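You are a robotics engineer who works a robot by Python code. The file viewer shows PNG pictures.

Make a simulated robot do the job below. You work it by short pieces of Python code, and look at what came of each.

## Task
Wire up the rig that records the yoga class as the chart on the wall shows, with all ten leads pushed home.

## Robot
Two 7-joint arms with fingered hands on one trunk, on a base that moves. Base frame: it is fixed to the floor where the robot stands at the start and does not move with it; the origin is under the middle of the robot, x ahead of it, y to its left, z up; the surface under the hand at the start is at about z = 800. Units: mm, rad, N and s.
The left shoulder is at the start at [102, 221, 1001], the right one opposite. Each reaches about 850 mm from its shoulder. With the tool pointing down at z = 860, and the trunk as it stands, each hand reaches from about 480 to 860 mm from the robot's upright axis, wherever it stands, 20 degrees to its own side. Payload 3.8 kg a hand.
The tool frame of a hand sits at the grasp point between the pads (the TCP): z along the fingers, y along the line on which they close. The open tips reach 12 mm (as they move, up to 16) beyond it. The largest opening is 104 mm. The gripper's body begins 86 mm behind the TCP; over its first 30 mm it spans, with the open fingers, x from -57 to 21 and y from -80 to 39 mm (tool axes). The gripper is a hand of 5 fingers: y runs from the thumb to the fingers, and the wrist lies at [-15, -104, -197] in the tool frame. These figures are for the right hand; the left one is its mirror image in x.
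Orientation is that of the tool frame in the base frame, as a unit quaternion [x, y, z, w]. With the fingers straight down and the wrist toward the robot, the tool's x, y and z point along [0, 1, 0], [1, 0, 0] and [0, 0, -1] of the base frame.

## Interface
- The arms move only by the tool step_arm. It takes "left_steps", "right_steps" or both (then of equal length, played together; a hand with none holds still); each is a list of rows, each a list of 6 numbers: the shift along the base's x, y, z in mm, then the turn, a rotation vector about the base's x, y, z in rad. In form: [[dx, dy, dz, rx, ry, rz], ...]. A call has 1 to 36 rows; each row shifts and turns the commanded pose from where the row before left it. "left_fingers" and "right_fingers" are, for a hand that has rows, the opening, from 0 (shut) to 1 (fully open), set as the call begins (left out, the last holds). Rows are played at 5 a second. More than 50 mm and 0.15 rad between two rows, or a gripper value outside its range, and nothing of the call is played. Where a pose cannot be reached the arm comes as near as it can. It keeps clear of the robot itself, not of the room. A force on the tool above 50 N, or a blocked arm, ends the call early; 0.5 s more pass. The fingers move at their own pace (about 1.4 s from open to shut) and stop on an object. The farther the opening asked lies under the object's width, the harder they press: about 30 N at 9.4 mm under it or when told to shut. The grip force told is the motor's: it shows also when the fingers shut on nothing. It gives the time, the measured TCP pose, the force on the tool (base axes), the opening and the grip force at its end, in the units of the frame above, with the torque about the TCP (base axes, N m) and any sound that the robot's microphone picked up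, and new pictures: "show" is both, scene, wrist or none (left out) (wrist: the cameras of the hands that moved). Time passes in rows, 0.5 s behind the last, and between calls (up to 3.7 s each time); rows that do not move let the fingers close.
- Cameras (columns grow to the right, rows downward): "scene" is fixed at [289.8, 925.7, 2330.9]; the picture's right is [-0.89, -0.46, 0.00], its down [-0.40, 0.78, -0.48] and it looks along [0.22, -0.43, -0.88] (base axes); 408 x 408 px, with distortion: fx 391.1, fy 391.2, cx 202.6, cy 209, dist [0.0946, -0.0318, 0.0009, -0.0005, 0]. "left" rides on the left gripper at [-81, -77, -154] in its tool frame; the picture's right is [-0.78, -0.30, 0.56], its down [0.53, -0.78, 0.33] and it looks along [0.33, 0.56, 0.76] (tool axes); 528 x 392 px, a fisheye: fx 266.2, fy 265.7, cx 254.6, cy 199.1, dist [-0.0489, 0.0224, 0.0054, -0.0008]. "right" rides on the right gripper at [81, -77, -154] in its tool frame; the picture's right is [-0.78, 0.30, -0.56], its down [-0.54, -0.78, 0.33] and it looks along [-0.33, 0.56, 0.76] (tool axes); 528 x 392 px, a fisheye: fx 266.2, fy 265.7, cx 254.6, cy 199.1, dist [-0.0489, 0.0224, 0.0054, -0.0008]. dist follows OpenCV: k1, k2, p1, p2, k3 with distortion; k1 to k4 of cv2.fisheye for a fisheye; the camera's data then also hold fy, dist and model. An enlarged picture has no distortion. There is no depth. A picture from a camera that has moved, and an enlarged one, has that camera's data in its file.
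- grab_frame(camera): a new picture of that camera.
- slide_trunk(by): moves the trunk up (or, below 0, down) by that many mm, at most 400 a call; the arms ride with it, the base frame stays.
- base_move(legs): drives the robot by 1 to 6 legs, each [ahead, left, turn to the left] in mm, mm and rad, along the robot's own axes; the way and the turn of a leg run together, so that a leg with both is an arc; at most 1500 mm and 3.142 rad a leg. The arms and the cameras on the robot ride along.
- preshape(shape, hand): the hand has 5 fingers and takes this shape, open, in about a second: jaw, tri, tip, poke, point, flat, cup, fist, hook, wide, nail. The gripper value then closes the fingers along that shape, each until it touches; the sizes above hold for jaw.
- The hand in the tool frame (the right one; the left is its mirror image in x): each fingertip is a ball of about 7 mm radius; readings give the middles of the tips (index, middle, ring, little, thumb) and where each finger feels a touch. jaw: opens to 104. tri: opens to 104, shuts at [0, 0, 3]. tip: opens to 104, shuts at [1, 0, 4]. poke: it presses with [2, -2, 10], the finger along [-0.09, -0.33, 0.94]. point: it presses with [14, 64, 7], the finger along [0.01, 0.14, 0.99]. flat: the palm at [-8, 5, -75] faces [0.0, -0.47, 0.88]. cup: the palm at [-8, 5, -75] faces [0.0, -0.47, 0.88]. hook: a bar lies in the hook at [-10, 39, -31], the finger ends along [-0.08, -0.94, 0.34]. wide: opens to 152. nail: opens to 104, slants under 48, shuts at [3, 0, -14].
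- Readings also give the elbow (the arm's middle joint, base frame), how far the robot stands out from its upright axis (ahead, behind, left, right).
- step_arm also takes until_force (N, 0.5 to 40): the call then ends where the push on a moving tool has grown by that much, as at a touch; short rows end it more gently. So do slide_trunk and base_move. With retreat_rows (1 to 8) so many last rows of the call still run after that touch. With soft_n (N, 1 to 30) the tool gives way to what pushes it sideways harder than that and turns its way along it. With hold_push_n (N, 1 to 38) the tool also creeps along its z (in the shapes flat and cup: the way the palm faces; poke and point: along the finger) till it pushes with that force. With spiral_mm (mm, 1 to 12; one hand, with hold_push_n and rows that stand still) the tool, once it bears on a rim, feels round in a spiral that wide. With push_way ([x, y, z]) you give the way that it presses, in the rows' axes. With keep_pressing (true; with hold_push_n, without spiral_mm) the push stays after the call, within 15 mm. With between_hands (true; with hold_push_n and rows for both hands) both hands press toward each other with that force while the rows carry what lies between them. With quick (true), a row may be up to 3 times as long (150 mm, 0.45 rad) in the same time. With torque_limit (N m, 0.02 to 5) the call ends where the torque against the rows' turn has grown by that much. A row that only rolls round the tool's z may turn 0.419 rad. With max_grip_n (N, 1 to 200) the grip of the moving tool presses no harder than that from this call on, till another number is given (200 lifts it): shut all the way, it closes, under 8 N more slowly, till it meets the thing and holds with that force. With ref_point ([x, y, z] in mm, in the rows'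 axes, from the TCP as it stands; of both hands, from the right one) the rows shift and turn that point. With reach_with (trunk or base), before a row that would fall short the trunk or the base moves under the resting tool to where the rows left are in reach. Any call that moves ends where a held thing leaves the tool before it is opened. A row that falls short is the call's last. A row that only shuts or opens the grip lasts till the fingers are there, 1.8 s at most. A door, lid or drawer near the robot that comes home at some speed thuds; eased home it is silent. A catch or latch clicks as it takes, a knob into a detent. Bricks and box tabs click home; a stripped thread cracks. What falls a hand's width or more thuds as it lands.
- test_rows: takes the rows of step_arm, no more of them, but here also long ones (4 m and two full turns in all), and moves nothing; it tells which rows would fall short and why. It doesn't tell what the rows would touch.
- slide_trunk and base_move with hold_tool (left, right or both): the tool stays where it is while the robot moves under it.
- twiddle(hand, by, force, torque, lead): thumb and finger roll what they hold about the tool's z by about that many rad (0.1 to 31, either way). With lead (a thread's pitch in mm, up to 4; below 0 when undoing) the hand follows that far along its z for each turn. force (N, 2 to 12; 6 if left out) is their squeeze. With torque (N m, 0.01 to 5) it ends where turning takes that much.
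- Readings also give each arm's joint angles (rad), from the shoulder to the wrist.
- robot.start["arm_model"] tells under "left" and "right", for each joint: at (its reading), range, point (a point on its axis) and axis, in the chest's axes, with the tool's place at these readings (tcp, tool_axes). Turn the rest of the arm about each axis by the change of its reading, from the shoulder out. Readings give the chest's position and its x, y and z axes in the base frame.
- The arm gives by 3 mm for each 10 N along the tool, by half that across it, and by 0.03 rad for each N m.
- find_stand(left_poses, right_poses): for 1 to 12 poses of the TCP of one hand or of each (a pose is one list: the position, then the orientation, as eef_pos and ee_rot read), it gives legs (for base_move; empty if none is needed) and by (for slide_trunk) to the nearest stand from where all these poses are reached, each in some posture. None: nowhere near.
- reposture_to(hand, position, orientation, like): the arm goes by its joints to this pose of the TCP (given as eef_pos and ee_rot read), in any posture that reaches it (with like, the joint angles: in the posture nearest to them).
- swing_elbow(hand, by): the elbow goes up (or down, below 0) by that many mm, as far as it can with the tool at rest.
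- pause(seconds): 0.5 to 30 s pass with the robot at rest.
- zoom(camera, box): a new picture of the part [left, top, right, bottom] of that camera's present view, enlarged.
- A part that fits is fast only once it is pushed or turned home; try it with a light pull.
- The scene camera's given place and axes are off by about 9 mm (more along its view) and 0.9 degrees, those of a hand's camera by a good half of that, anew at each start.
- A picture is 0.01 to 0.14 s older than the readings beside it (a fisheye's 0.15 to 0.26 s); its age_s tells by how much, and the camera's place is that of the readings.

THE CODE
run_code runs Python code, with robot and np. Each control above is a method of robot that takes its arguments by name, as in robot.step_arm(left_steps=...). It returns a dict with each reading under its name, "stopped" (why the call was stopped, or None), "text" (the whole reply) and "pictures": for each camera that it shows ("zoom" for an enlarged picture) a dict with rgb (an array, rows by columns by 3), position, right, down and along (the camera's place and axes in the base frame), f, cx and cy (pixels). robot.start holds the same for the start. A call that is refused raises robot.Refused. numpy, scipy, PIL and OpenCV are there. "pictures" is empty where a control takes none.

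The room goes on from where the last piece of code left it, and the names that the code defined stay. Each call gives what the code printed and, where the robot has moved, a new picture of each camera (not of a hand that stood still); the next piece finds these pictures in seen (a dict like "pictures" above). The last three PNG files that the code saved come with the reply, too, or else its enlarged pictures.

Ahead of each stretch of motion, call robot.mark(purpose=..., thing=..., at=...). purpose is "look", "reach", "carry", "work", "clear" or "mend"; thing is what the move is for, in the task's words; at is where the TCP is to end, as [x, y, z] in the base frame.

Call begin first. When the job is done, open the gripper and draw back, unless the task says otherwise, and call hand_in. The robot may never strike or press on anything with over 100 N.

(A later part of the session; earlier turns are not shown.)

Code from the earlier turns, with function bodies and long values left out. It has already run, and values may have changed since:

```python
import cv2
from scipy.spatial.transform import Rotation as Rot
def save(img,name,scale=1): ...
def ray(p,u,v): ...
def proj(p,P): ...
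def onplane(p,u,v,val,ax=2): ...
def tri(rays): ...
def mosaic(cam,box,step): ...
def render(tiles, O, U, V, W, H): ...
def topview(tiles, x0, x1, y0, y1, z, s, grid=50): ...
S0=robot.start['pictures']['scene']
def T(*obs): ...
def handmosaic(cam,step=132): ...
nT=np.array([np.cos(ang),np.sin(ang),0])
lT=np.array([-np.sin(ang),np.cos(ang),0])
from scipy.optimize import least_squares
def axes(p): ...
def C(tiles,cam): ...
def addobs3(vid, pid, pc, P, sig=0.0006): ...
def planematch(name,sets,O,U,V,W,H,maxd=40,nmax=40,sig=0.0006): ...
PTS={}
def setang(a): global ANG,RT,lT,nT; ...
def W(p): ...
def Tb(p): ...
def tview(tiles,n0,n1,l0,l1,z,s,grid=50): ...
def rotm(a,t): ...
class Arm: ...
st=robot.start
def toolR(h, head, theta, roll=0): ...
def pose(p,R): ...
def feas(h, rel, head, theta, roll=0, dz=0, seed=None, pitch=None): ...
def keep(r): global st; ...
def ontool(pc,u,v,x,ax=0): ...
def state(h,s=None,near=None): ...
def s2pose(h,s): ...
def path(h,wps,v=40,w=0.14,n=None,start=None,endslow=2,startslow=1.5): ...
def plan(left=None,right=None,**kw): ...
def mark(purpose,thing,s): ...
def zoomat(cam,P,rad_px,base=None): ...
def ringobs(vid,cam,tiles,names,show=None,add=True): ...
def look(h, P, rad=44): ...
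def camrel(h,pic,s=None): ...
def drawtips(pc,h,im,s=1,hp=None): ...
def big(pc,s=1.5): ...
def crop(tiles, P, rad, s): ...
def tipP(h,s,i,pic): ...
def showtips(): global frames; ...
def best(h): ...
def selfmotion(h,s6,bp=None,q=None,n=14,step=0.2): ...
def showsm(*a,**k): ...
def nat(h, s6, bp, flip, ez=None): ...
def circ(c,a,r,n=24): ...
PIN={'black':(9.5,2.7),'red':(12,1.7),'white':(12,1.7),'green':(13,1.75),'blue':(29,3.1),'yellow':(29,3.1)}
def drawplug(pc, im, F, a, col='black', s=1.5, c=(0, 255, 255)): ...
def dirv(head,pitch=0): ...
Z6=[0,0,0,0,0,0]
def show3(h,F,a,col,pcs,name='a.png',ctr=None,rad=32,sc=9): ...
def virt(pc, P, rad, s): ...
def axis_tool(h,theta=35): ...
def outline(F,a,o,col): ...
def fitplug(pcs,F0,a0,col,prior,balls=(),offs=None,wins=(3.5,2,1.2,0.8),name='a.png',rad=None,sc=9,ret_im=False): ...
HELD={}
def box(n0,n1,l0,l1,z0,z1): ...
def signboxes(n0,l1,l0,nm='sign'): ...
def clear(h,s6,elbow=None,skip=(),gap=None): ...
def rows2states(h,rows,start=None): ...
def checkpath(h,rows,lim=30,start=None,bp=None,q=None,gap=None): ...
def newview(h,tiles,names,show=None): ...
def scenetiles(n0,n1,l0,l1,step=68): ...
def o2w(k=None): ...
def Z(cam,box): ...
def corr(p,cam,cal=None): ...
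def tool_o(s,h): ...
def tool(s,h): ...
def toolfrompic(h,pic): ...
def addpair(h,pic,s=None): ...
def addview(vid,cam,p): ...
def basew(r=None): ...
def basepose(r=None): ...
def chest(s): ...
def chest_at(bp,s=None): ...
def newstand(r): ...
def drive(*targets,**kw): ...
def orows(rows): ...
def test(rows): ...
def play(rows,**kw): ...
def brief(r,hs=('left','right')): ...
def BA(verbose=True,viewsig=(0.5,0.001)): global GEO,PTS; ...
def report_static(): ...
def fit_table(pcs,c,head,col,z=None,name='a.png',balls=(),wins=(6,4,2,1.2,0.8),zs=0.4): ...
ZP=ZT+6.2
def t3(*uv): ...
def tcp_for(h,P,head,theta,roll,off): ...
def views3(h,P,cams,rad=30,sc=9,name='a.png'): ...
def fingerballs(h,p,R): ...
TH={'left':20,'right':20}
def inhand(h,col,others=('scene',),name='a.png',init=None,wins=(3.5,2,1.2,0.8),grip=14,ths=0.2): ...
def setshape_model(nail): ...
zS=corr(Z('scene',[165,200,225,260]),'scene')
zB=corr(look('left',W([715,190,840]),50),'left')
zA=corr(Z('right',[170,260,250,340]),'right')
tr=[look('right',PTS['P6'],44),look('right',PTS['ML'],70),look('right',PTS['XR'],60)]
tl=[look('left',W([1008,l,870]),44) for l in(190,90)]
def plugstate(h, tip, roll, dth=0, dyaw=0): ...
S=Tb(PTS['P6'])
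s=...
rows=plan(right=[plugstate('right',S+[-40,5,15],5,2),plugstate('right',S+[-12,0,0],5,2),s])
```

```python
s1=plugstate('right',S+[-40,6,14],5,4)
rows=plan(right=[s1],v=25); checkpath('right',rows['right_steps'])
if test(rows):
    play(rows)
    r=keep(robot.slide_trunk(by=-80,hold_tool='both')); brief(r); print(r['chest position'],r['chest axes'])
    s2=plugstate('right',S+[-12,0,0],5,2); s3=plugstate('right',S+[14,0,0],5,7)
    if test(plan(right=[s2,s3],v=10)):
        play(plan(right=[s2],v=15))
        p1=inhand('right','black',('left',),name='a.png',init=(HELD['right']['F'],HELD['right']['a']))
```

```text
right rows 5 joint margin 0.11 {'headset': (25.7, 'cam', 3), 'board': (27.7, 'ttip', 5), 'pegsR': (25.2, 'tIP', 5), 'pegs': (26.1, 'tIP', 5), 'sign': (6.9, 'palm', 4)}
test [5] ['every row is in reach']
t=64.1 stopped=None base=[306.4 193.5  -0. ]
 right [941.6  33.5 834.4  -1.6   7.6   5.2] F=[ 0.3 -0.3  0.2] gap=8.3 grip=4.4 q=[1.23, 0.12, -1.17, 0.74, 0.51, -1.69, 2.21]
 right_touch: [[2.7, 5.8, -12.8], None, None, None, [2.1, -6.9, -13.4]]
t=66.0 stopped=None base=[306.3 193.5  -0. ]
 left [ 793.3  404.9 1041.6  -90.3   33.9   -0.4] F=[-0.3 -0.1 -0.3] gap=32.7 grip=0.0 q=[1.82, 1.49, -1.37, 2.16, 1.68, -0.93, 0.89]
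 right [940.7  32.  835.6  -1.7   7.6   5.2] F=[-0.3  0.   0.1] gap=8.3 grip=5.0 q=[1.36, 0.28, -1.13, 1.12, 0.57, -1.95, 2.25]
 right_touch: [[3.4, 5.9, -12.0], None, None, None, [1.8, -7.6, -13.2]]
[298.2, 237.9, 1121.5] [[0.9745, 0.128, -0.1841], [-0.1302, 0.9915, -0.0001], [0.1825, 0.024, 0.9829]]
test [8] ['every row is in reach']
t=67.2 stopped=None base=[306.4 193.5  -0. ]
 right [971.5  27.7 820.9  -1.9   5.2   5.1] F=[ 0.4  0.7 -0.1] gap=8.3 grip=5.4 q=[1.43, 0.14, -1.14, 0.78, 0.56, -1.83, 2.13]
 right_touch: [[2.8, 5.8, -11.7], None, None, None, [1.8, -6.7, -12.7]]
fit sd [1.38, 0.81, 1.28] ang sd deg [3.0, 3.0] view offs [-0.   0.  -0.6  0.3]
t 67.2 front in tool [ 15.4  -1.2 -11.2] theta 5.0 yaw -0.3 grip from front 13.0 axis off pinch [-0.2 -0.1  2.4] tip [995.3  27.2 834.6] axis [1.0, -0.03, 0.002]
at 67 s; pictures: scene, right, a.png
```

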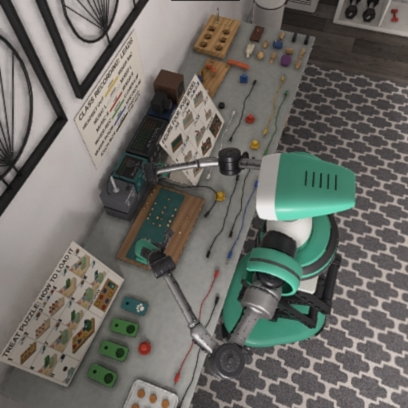

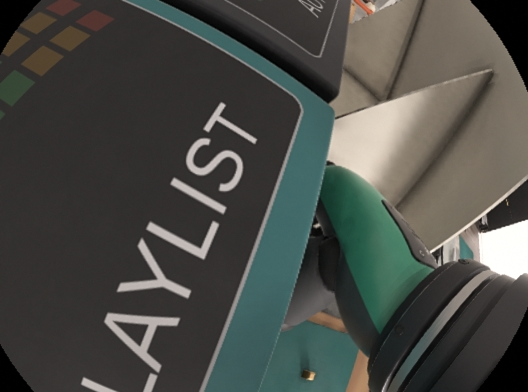

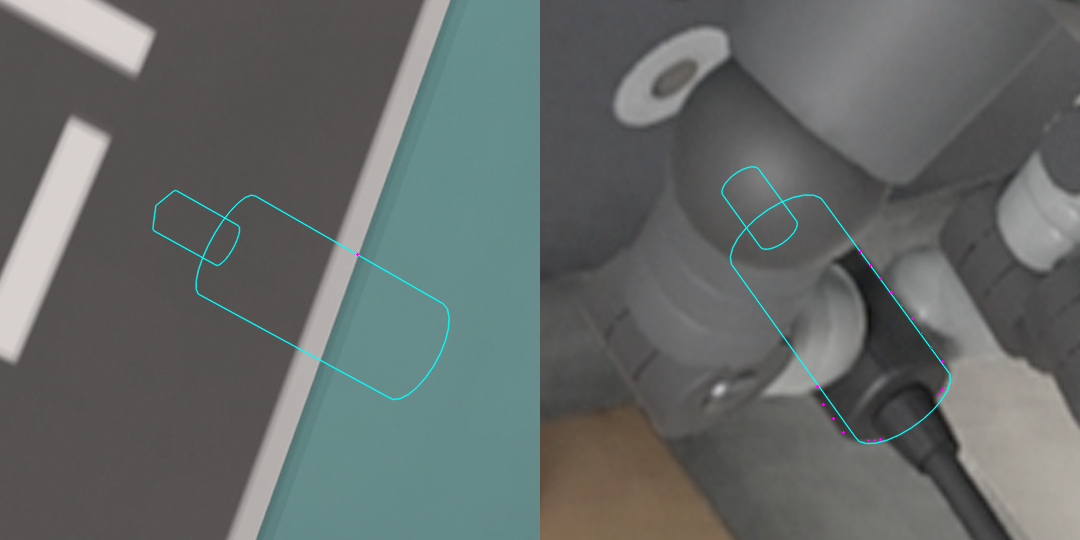

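```python
def setheld(h,F,th,yaw,col):
    t,y=np.radians([th,yaw]); HELD[h]=dict(F=np.array(F,float),a=np.array([np.cos(t)*np.cos(y)*(1 if h=='right' else -1),np.sin(y),np.sin(t)*np.cos(y)]),col=col)
setheld('right',[17.9,-1.4,-11.0],3.4,-1.9,'black')
def tipnow(h):
    p,R=tool(st,h); H=HELD[h]; return Tb(p+R@(H['F']+PIN[H['col']][0]*H['a']))
print(tipnow('right'),S)
def lin(d,n): return [list(W(np.array(d,float)/n))+[0,0,0]]*n
mark('work','black lead',plugstate('right',S+[9.2,0,0],5,7))
r=play({'right_steps':lin([9,0,0.4],2)+lin([5.5,0,0],3)+[Z6]*2}); print(tipnow('right')-S)
views3('right',W(S+[-10,0,0]),('left','scene'),rad=35,sc=8)
```

```text
[997.6  27.4 833.9] [1009.4   27.2  835.4]
t=68.7 stopped=None base=[306.4 193.5  -0. ]
 right [986.8  28.4 822.3  -2.1   5.4   4.9] F=[-2.6 -0.3 -0.1] gap=7.9 grip=5.2 q=[1.47, 0.05, -1.14, 0.6, 0.55, -1.76, 2.08]
 right_touch: [[2.0, 4.6, -11.8], None, None, None, [4.2, -6.6, -12.4]]
[3.3 0.9 0. ]
at 69 s; pictures: scene, right, a.png
```

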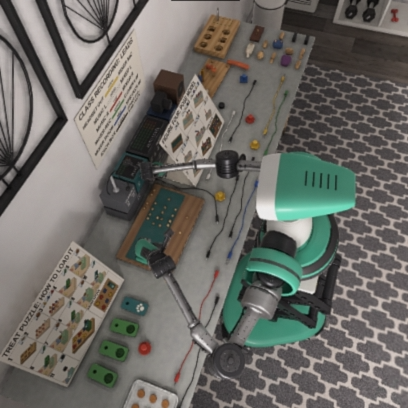

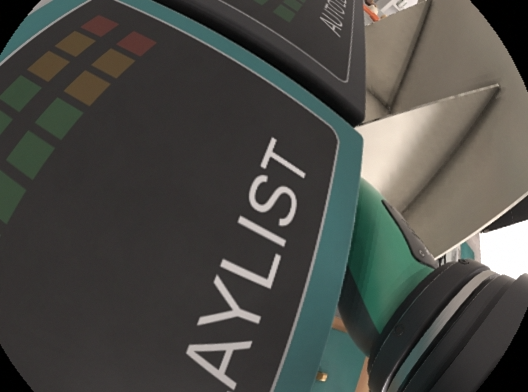

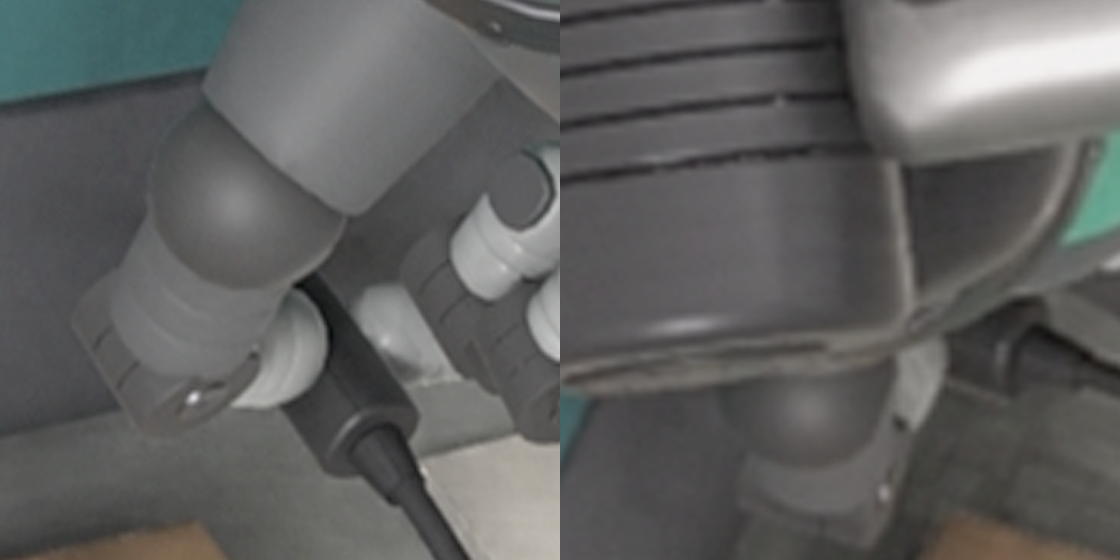

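```python
print(st['right_fingertips'],st['right_torque'])
def depthview(sock,col,cams,depths=(0,),name='a.png',rad=28,sc=10):
    P=PTS[sock]; ims=[]; L=PIN[col][0]
    for c in cams:
        pc=c if isinstance(c,dict) else corr(zoomat('scene',P-20*nT,34,S0) if c=='scene' else look(c,P-20*nT,44),c)
        vp=virt(pc,P-(15+L/2)*nT,rad+(8 if L>20 else 0),sc if L<20 else sc*0.8); im=(255*(vp['rgb']/255.)**0.7).astype(np.uint8)
        for d,cl in zip(depths,((0,255,255),(255,255,0),(255,0,255))): drawplug(vp,im,P-(L-d)*nT,nT,col,1,cl)
        cv2.polylines(im,[(proj(vp,circ(P,nT,7.6))*16).astype(np.int32)],True,(255,0,0),1,cv2.LINE_AA,4); ims.append(im)
    save(np.hstack(ims),name)
depthview('P6','black',['left',p1[1],'scene'],(0,3.3))
```

```text
[[3.8, 9.3, -14.4], [-9.1, -3.0, -57.1], [-24.9, -4.7, -64.2], [-35.2, -5.4, -69.1], [3.9, -12.5, -15.6]] [-0.01, -0.04, -0.03]
at 69 s; pictures: a.png
```

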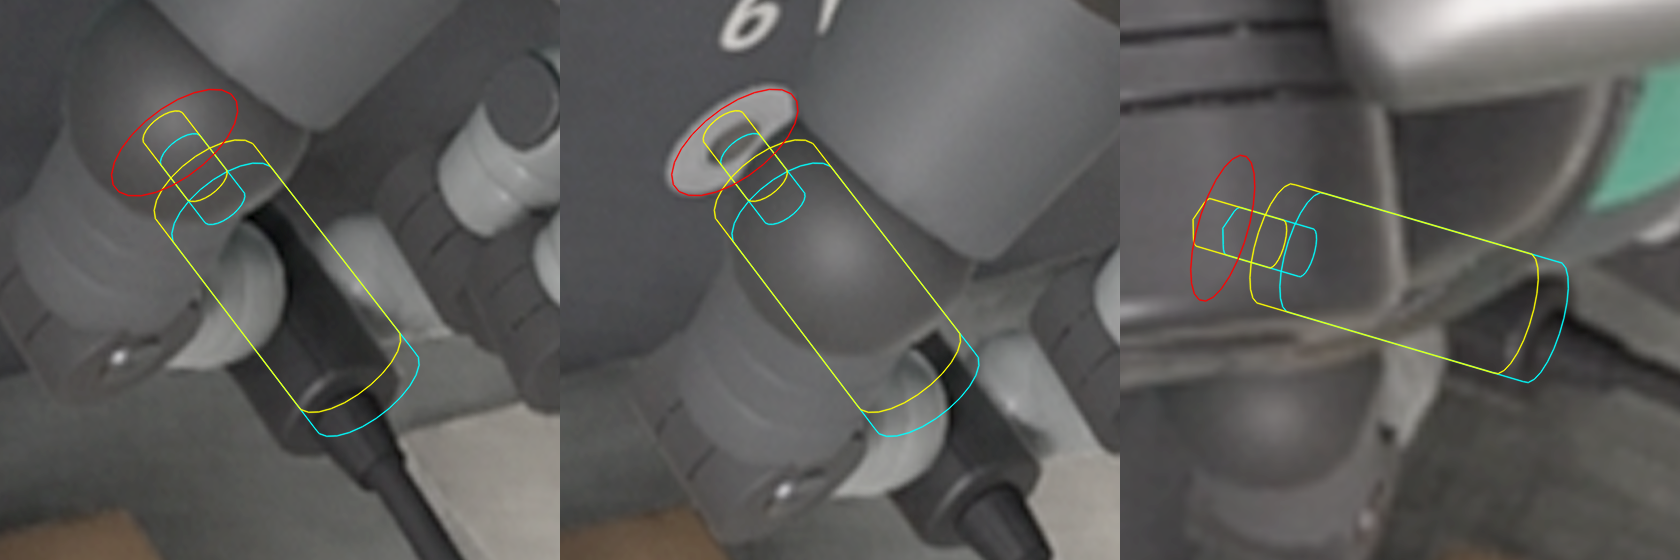

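```python
r=play({'right_steps':lin([-3,0,0],1)+lin([0,-0.1,1.5],1)+lin([6,0,0],3)+[Z6]*2}); print(tipnow('right')-S, r['right_fingertips'])
depthview('P6','black',['left','scene'],(0,4))
```

```text
t=70.2 stopped=None base=[306.3 193.5  -0. ]
 right [990.6  26.9 823.5  -1.9   5.4   4.9] F=[-3.3 -0.4  0.4] gap=8.0 grip=5.0 q=[1.49, 0.04, -1.15, 0.56, 0.55, -1.75, 2.06]
 right_touch: [[3.1, 4.2, -12.5], None, None, None, [0.7, -6.9, -12.1]]
[ 7.2 -0.6  1.2] [[4.1, 10.8, -13.9], [-9.1, -3.0, -57.1], [-24.9, -4.7, -64.2], [-35.2, -5.4, -69.1], [2.1, -12.5, -14.3]]
at 70 s; pictures: scene, right, a.png
```

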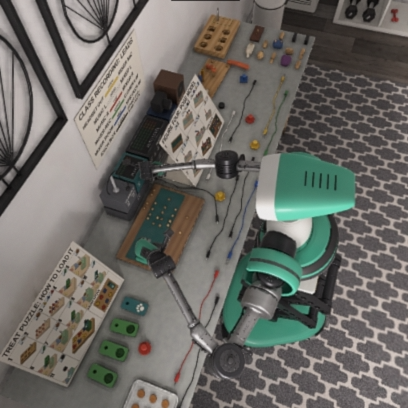

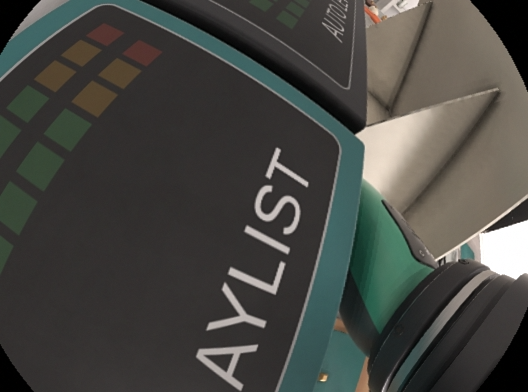

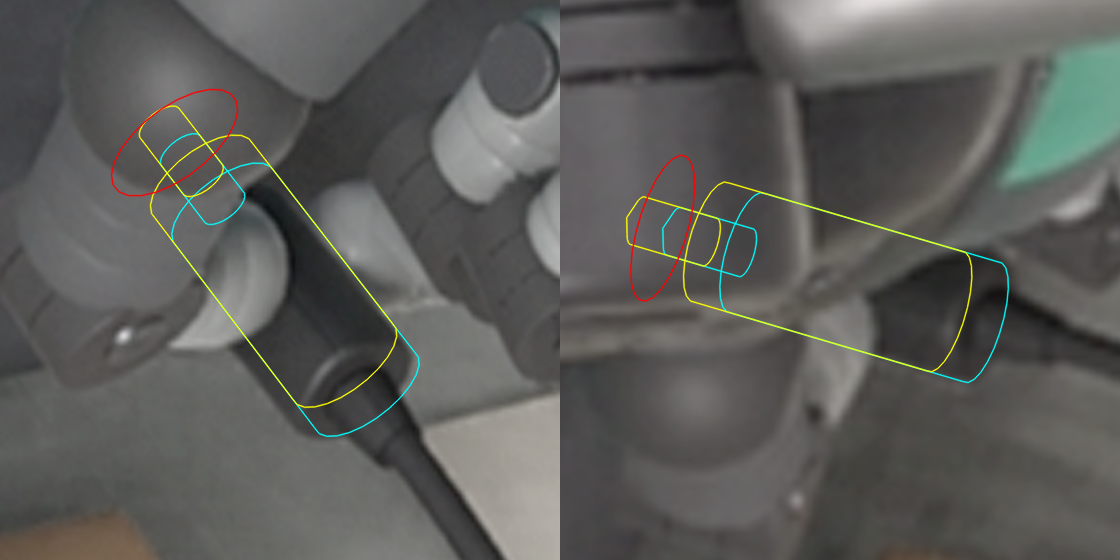

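```python
r=play({'right_steps':lin([-7,0,0],2)+lin([0,-0.2,1.5],1)+[Z6]}); print(tipnow('right')-S)
zB=corr(look('left',PTS['P6']-20*nT,44),'left')
P=PTS['P6']; vp=virt(zB,P-24*nT,28,16); im=(255*(vp['rgb']/255.)**0.6).astype(np.uint8); drawplug(vp,im,P-(9.2+5)*nT,nT,'black',1); cv2.polylines(im,[(proj(vp,circ(P,nT,7.6))*16).astype(np.int32)],True,(255,0,0),1,cv2.LINE_AA,4); save(im,'a.png')
```

```text
t=71.1 stopped=None base=[306.4 193.5  -0. ]
 right [982.2  26.4 825.1  -2.1   5.3   4.9] F=[0.5 0.7 0.2] gap=8.0 grip=5.3 q=[1.46, 0.09, -1.14, 0.67, 0.55, -1.79, 2.09]
 right_touch: [[3.4, 4.6, -11.7], None, None, None, [1.7, -7.2, -12.2]]
[-1.3 -1.1  2.8]
at 71 s; pictures: scene, right, a.png
```

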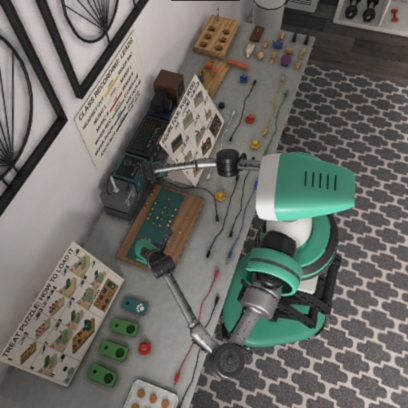

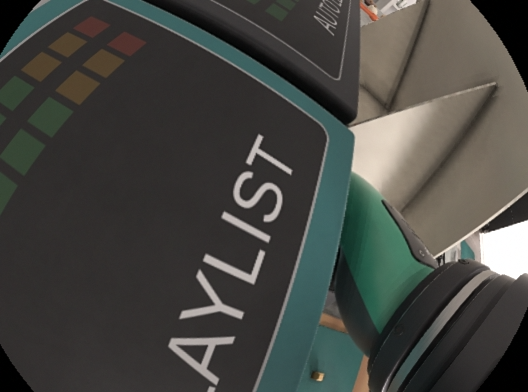

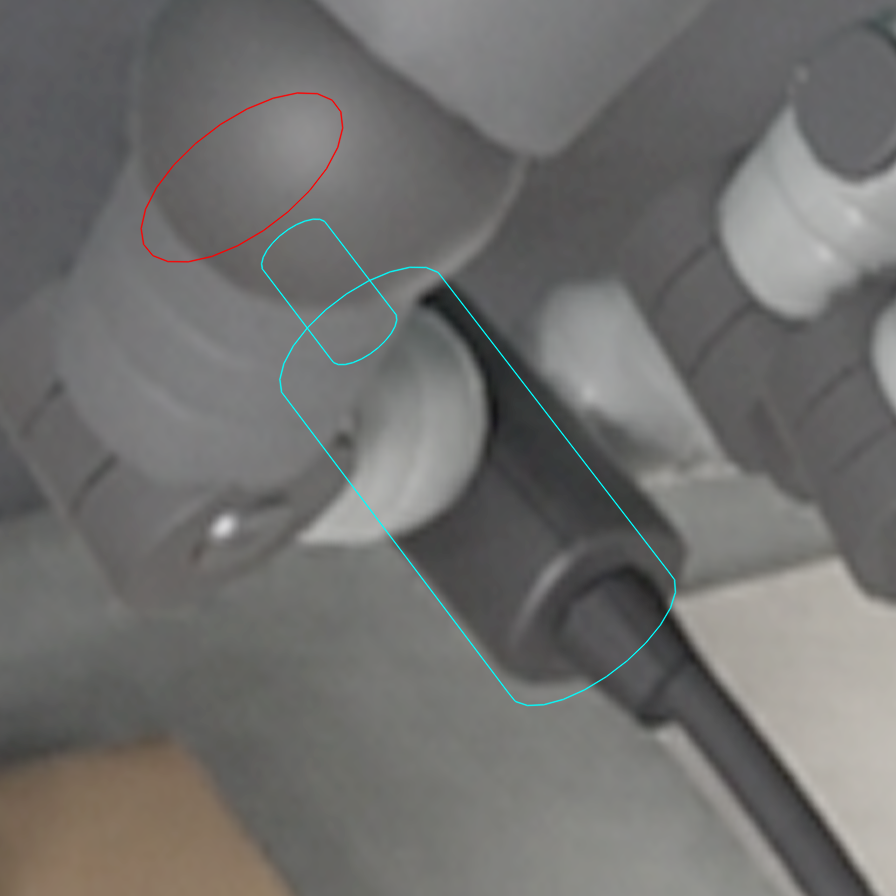

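```python
def sight(name,d=-3):
    zB=corr(look('left',PTS['P6']-20*nT,44),'left')
    P=PTS['P6']; vp=virt(zB,P-24*nT,28,16); im=(255*(vp['rgb']/255.)**0.6).astype(np.uint8); drawplug(vp,im,P-(9.2-d)*nT,nT,'black',1); cv2.polylines(im,[(proj(vp,circ(P,nT,7.6))*16).astype(np.int32)],True,(255,0,0),1,cv2.LINE_AA,4); save(im,name)
r=play({'right_steps':lin([0,0,1.2],1)}); print(tipnow('right')-S); sight('a.png',-5)
```

```text
t=71.6 stopped=None base=[306.4 193.5  -0. ]
 right [983.6  26.9 825.8  -2.1   5.3   4.9] F=[ 0.5 -0.5 -0.6] gap=8.0 grip=5.0 q=[1.47, 0.09, -1.14, 0.66, 0.55, -1.79, 2.09]
 right_touch: [[2.2, 4.8, -11.7], None, None, None, [1.1, -7.6, -12.1]]
[ 0.2 -0.6  3.5]
at 72 s; pictures: scene, a.png
```

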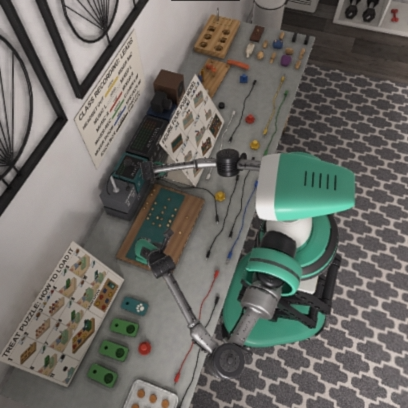

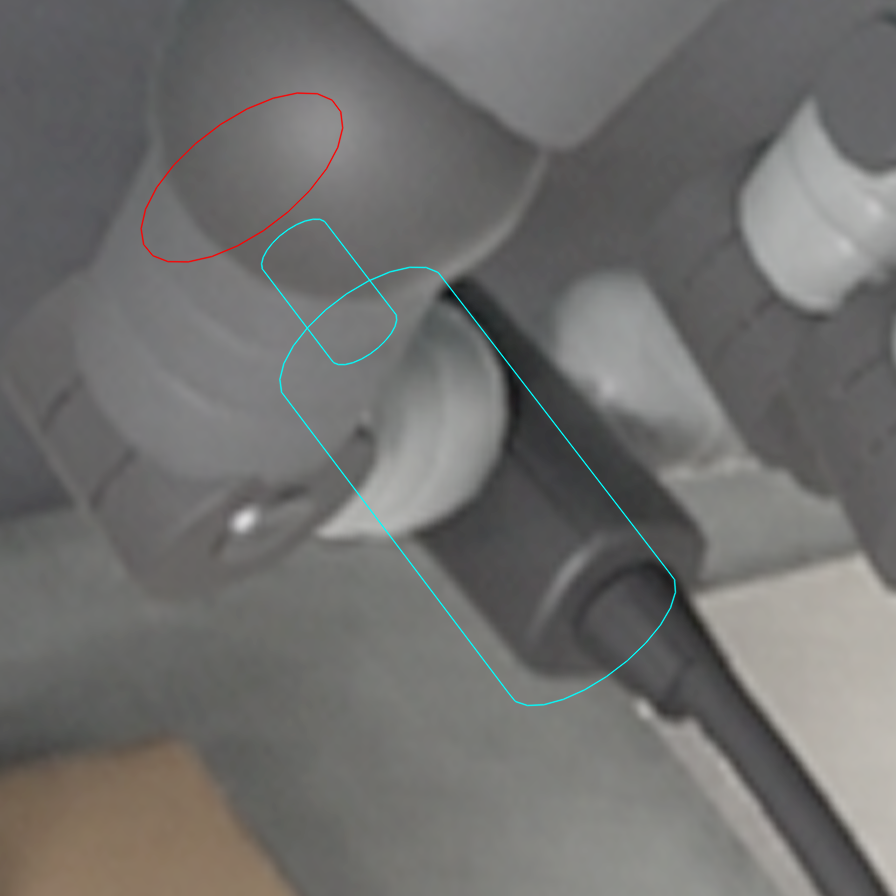

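```python
r=play({'right_steps':lin([7,0,0],4)+[Z6]*2}); print(tipnow('right')-S); sight('a.png',0)
```

```text
t=72.9 stopped=None base=[306.3 193.5  -0. ]
 right [989.3  27.6 826.3  -1.9   5.3   4.9] F=[-1.3  0.5 -0.2] gap=8.0 grip=4.9 q=[1.49, 0.04, -1.14, 0.57, 0.55, -1.76, 2.06]
 right_touch: [[2.6, 5.3, -12.2], None, None, None, [1.6, -7.0, -11.5]]
[5.9 0.1 4. ]
at 73 s; pictures: scene, right, a.png
```

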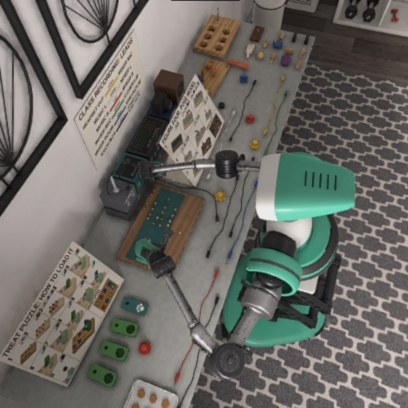

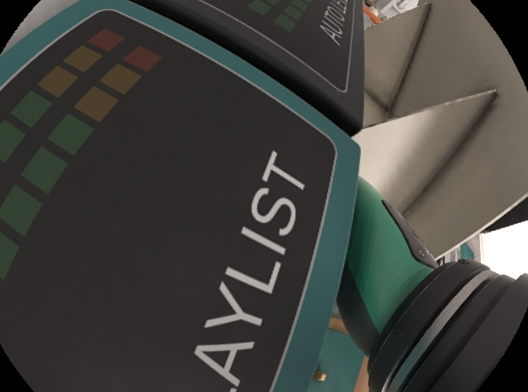

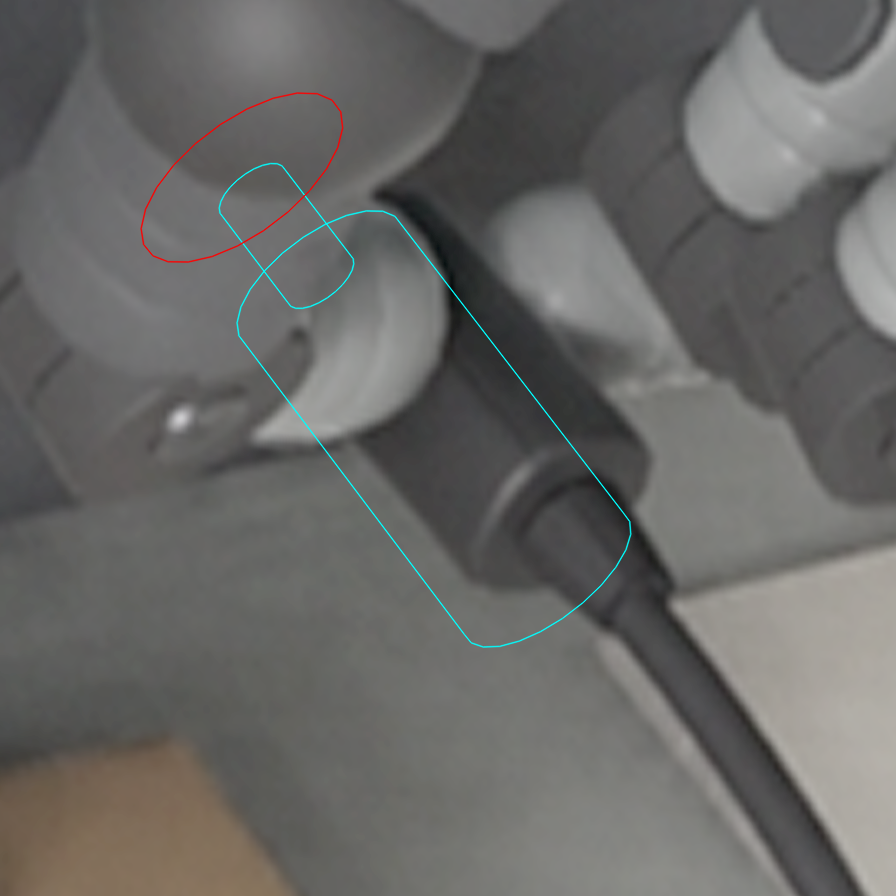

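```python
def push(h,d,dth=0,n=3,still=2,**kw):
    # shift the pinch point by d (table axes) and tilt the hand by dth about it
    p,R=tool(st,h); ft=np.array(st[h+'_fingertips']); mid=R@((ft[0]+ft[4])/2); rv=-lT*np.radians(dth)/n; rows=[]; m=mid
    for i in range(n):
        m2=Rot.from_rotvec(rv).apply(m); rows.append(list(W(np.array(d,float)/n)-(m2-m))+list(rv)); m=m2
    return play({h+'_steps':rows+[Z6]*still},**kw)
r=push('right',[4,0,-1.5],4,max_grip_n=9,right_fingers=0.0); print(r['right_fingertips']); sight('a.png',5)
```

```text
t=74.0 stopped=None base=[306.3 193.5  -0. ]
 right [994.   27.  824.9  -1.6   9.2   5.2] F=[-4.5  1.2  0.3] gap=7.5 grip=9.0 q=[1.45, 0.1, -1.14, 0.7, 0.52, -1.75, 2.13]
 right_touch: [[0.7, 5.1, -10.7], None, None, None, [3.2, -7.6, -12.0]]
[[3.4, 10.2, -13.1], [-9.0, -2.2, -59.2], [-25.4, -3.4, -66.0], [-36.7, -6.3, -71.1], [2.2, -13.2, -14.7]]
at 74 s; pictures: scene, right, a.png
```

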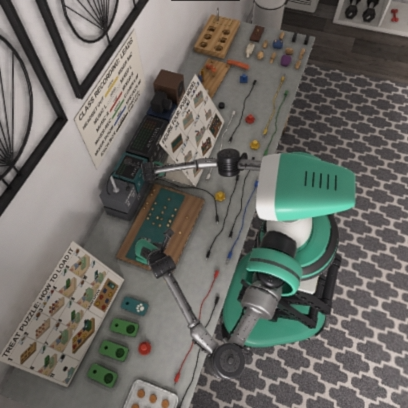

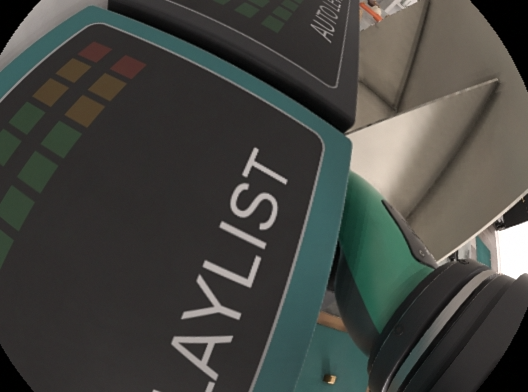

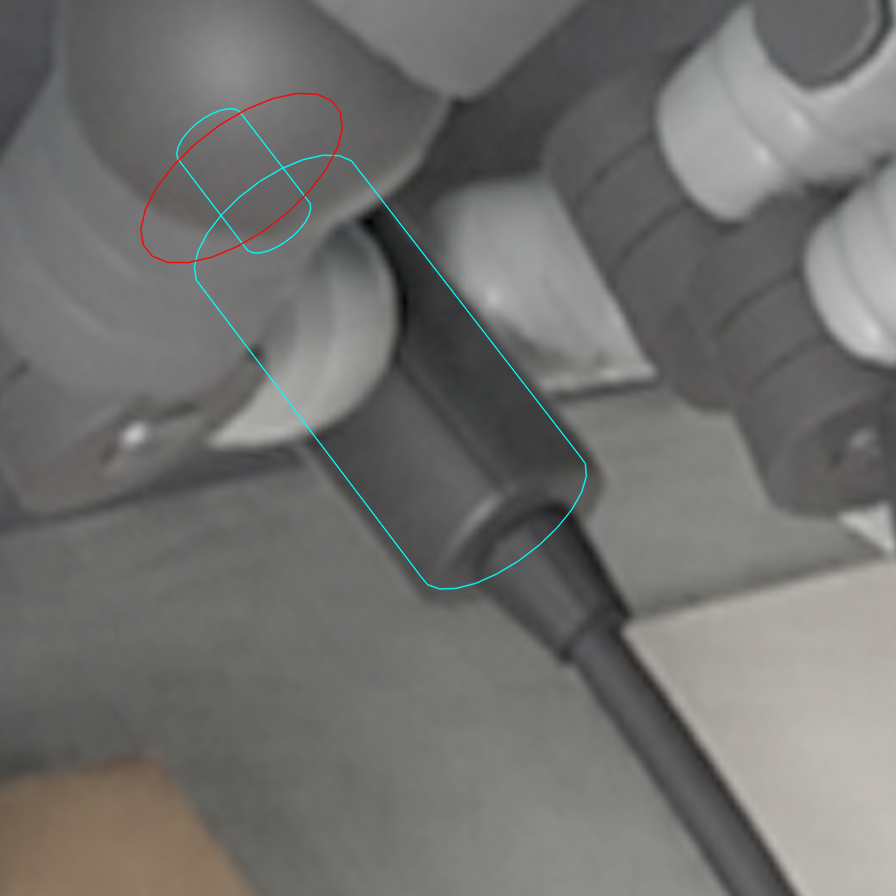

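```python
r=push('right',[6,0,0],6,n=4,max_grip_n=16,right_fingers=0.0); print(r['right_fingertips']); sight('a.png',9.2)
```

```text
t=75.3 stopped=None base=[306.3 193.5  -0. ]
 right [999.2  27.7 824.2  -0.9  15.2   5. ] F=[-9.7  1.4  0.2] gap=6.9 grip=16.3 q=[1.41, 0.16, -1.15, 0.84, 0.48, -1.73, 2.22]
 right_touch: [[0.7, 5.2, -10.5], None, None, None, [2.8, -7.3, -11.7]]
[[3.4, 10.2, -13.1], [-9.0, -2.2, -59.2], [-25.4, -3.4, -66.0], [-36.7, -6.3, -71.1], [1.3, -12.0, -14.6]]
at 75 s; pictures: scene, right, a.png
```

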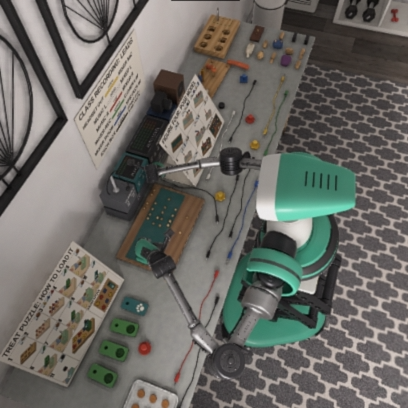

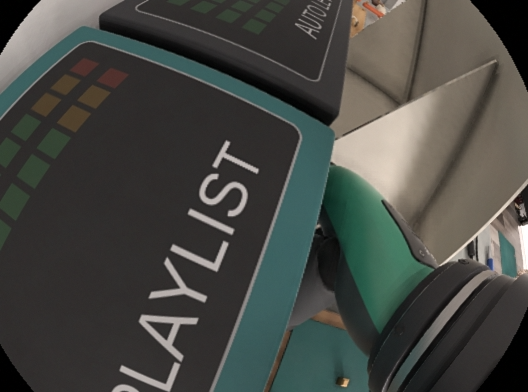

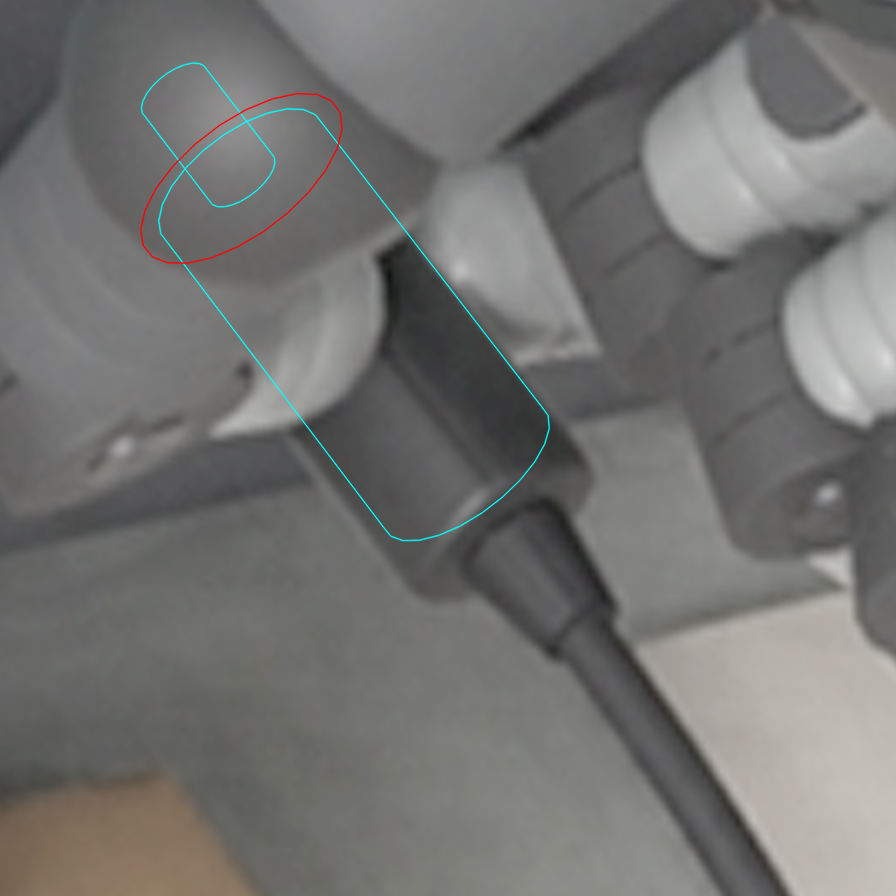

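```python
depthview('P6','black',['left','scene'],(4.2,),rad=30,sc=13); print(st['right_torque'],st['right_mean force'])
```

```text
[-0.01, -0.14, 0.0] [-9.79, 0.1, 0.19]
at 75 s; pictures: a.png
```

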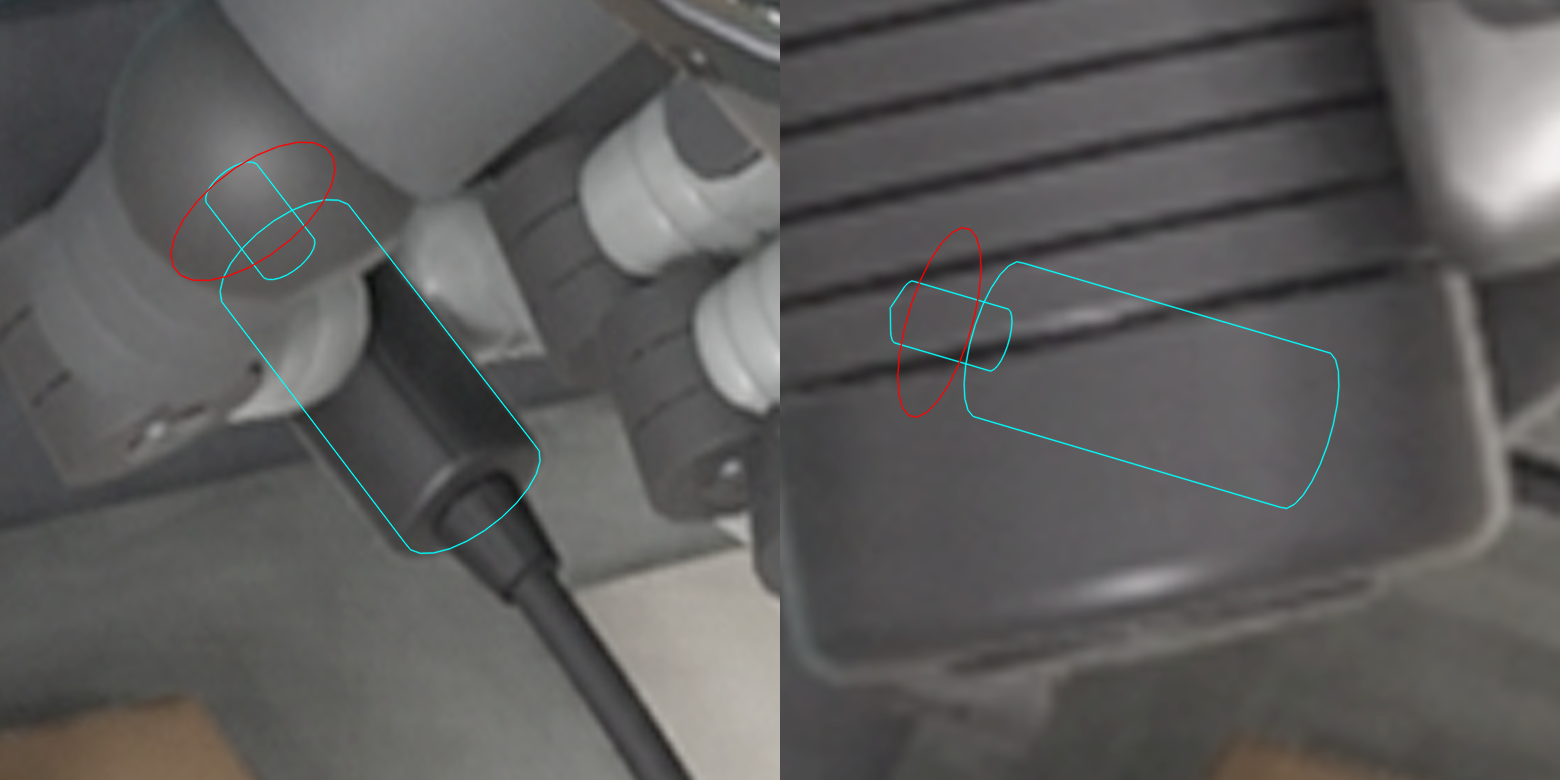

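```python
r=push('right',[-3,0.8,0],0,n=1,still=2,max_grip_n=1.2,right_fingers=0.0); sight('b.png',4.2)
r=push('right',[-9,0,-2],7,n=4,still=2); print(r['right_fingertips']); sight('a.png',4.2)
```

```text
t=76.4 stopped=None base=[306.5 193.5  -0. ]
 right [998.9  27.3 824.1  -0.9  15.2   5. ] F=[-3.7  1.7  1.4] gap=7.8 grip=1.7 q=[1.41, 0.17, -1.14, 0.85, 0.48, -1.73, 2.22]
 right_touch: [[3.3, 4.8, -13.5], None, None, None, [2.0, -7.7, -12.9]]
t=77.7 stopped=None base=[306.4 193.5  -0. ]
 right [991.8  29.4 823.1  -0.3  22.2   5.5] F=[2.  0.1 1.9] gap=7.1 grip=0.5 q=[1.33, 0.28, -1.15, 1.09, 0.43, -1.73, 2.36]
 right_touch: [[3.9, 5.5, -11.6], None, None, None, [3.2, -8.3, -13.1]]
[[3.4, 10.2, -13.1], [-9.0, -3.7, -49.6], [-25.0, -6.0, -58.5], [-36.8, -8.3, -64.0], [2.9, -14.4, -15.3]]
at 78 s; pictures: scene, right, b.png, a.png
```

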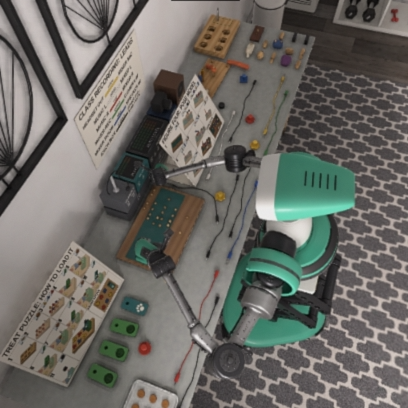

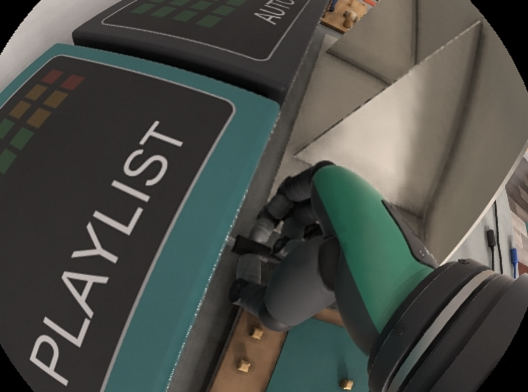

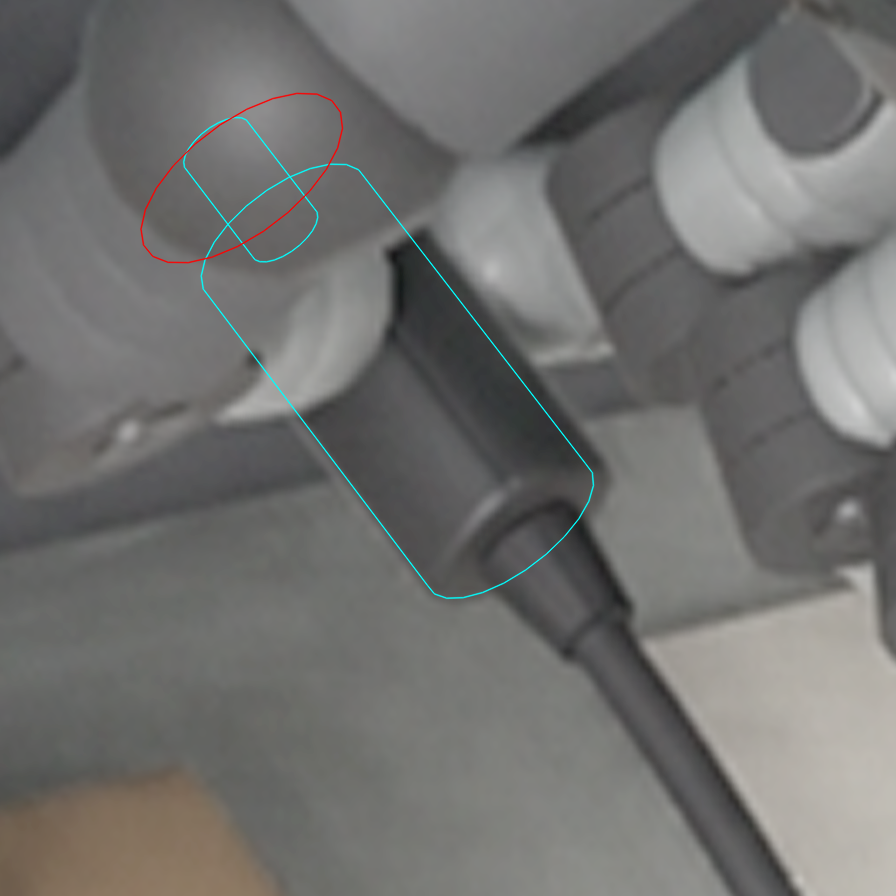

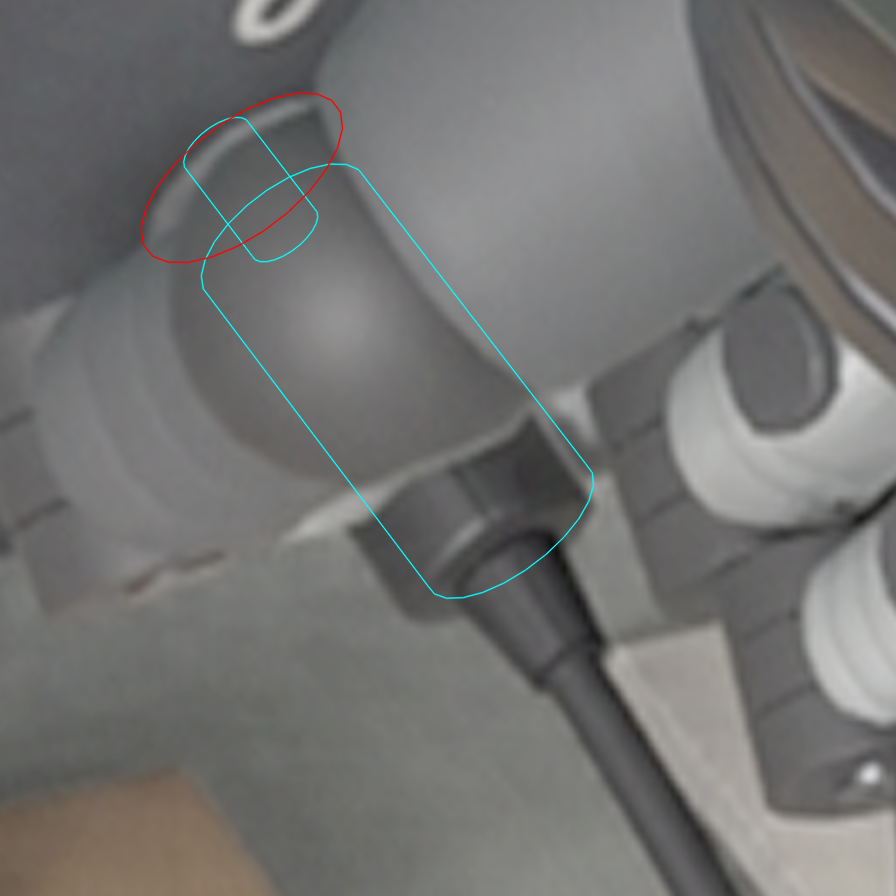

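```python
depthview('P6','black',['right','left'],(4.2,),rad=30,sc=13)
```

```text
at 78 s; pictures: a.png
```

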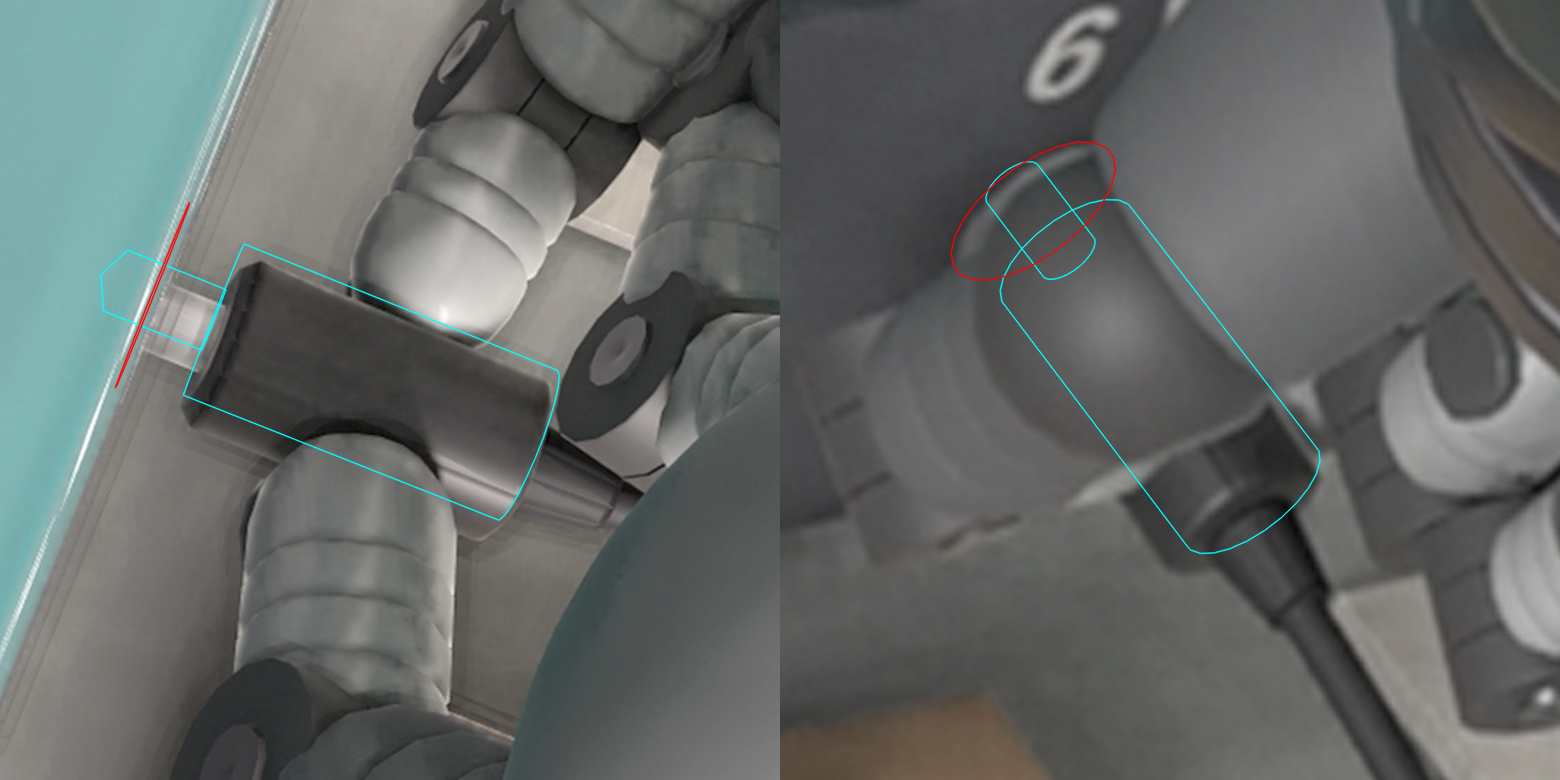

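```python
r=push('right',[-1.5,-0.5,0],2,n=1,still=2,right_fingers=0.16,max_grip_n=25); print(r['right_fingertips'])
depthview('P6','black',['right','left'],(4.5,),rad=30,sc=13)
def pinch(h):
    p,R=tool(st,h); ft=np.array(st[h+'_fingertips']); return Tb(p+R@((ft[0]+ft[4])/2))
print('pinch-S',pinch('right')-S)
```

```text
t=78.8 stopped=None base=[306.4 193.5  -0. ]
 right [990.6  26.6 821.7  -0.1  24.2   5.3] F=[0.2 0.3 0.2] gap=16.4 grip=0.0 q=[1.32, 0.3, -1.15, 1.14, 0.4, -1.73, 2.39]
[[2.7, 16.5, -12.8], [-9.0, -3.7, -49.6], [-25.0, -6.0, -58.5], [-36.8, -8.3, -64.0], [3.0, -18.9, -13.4]]
pinch-S [-21.6  -0.6  -0.5]
at 79 s; pictures: scene, right, a.png
```

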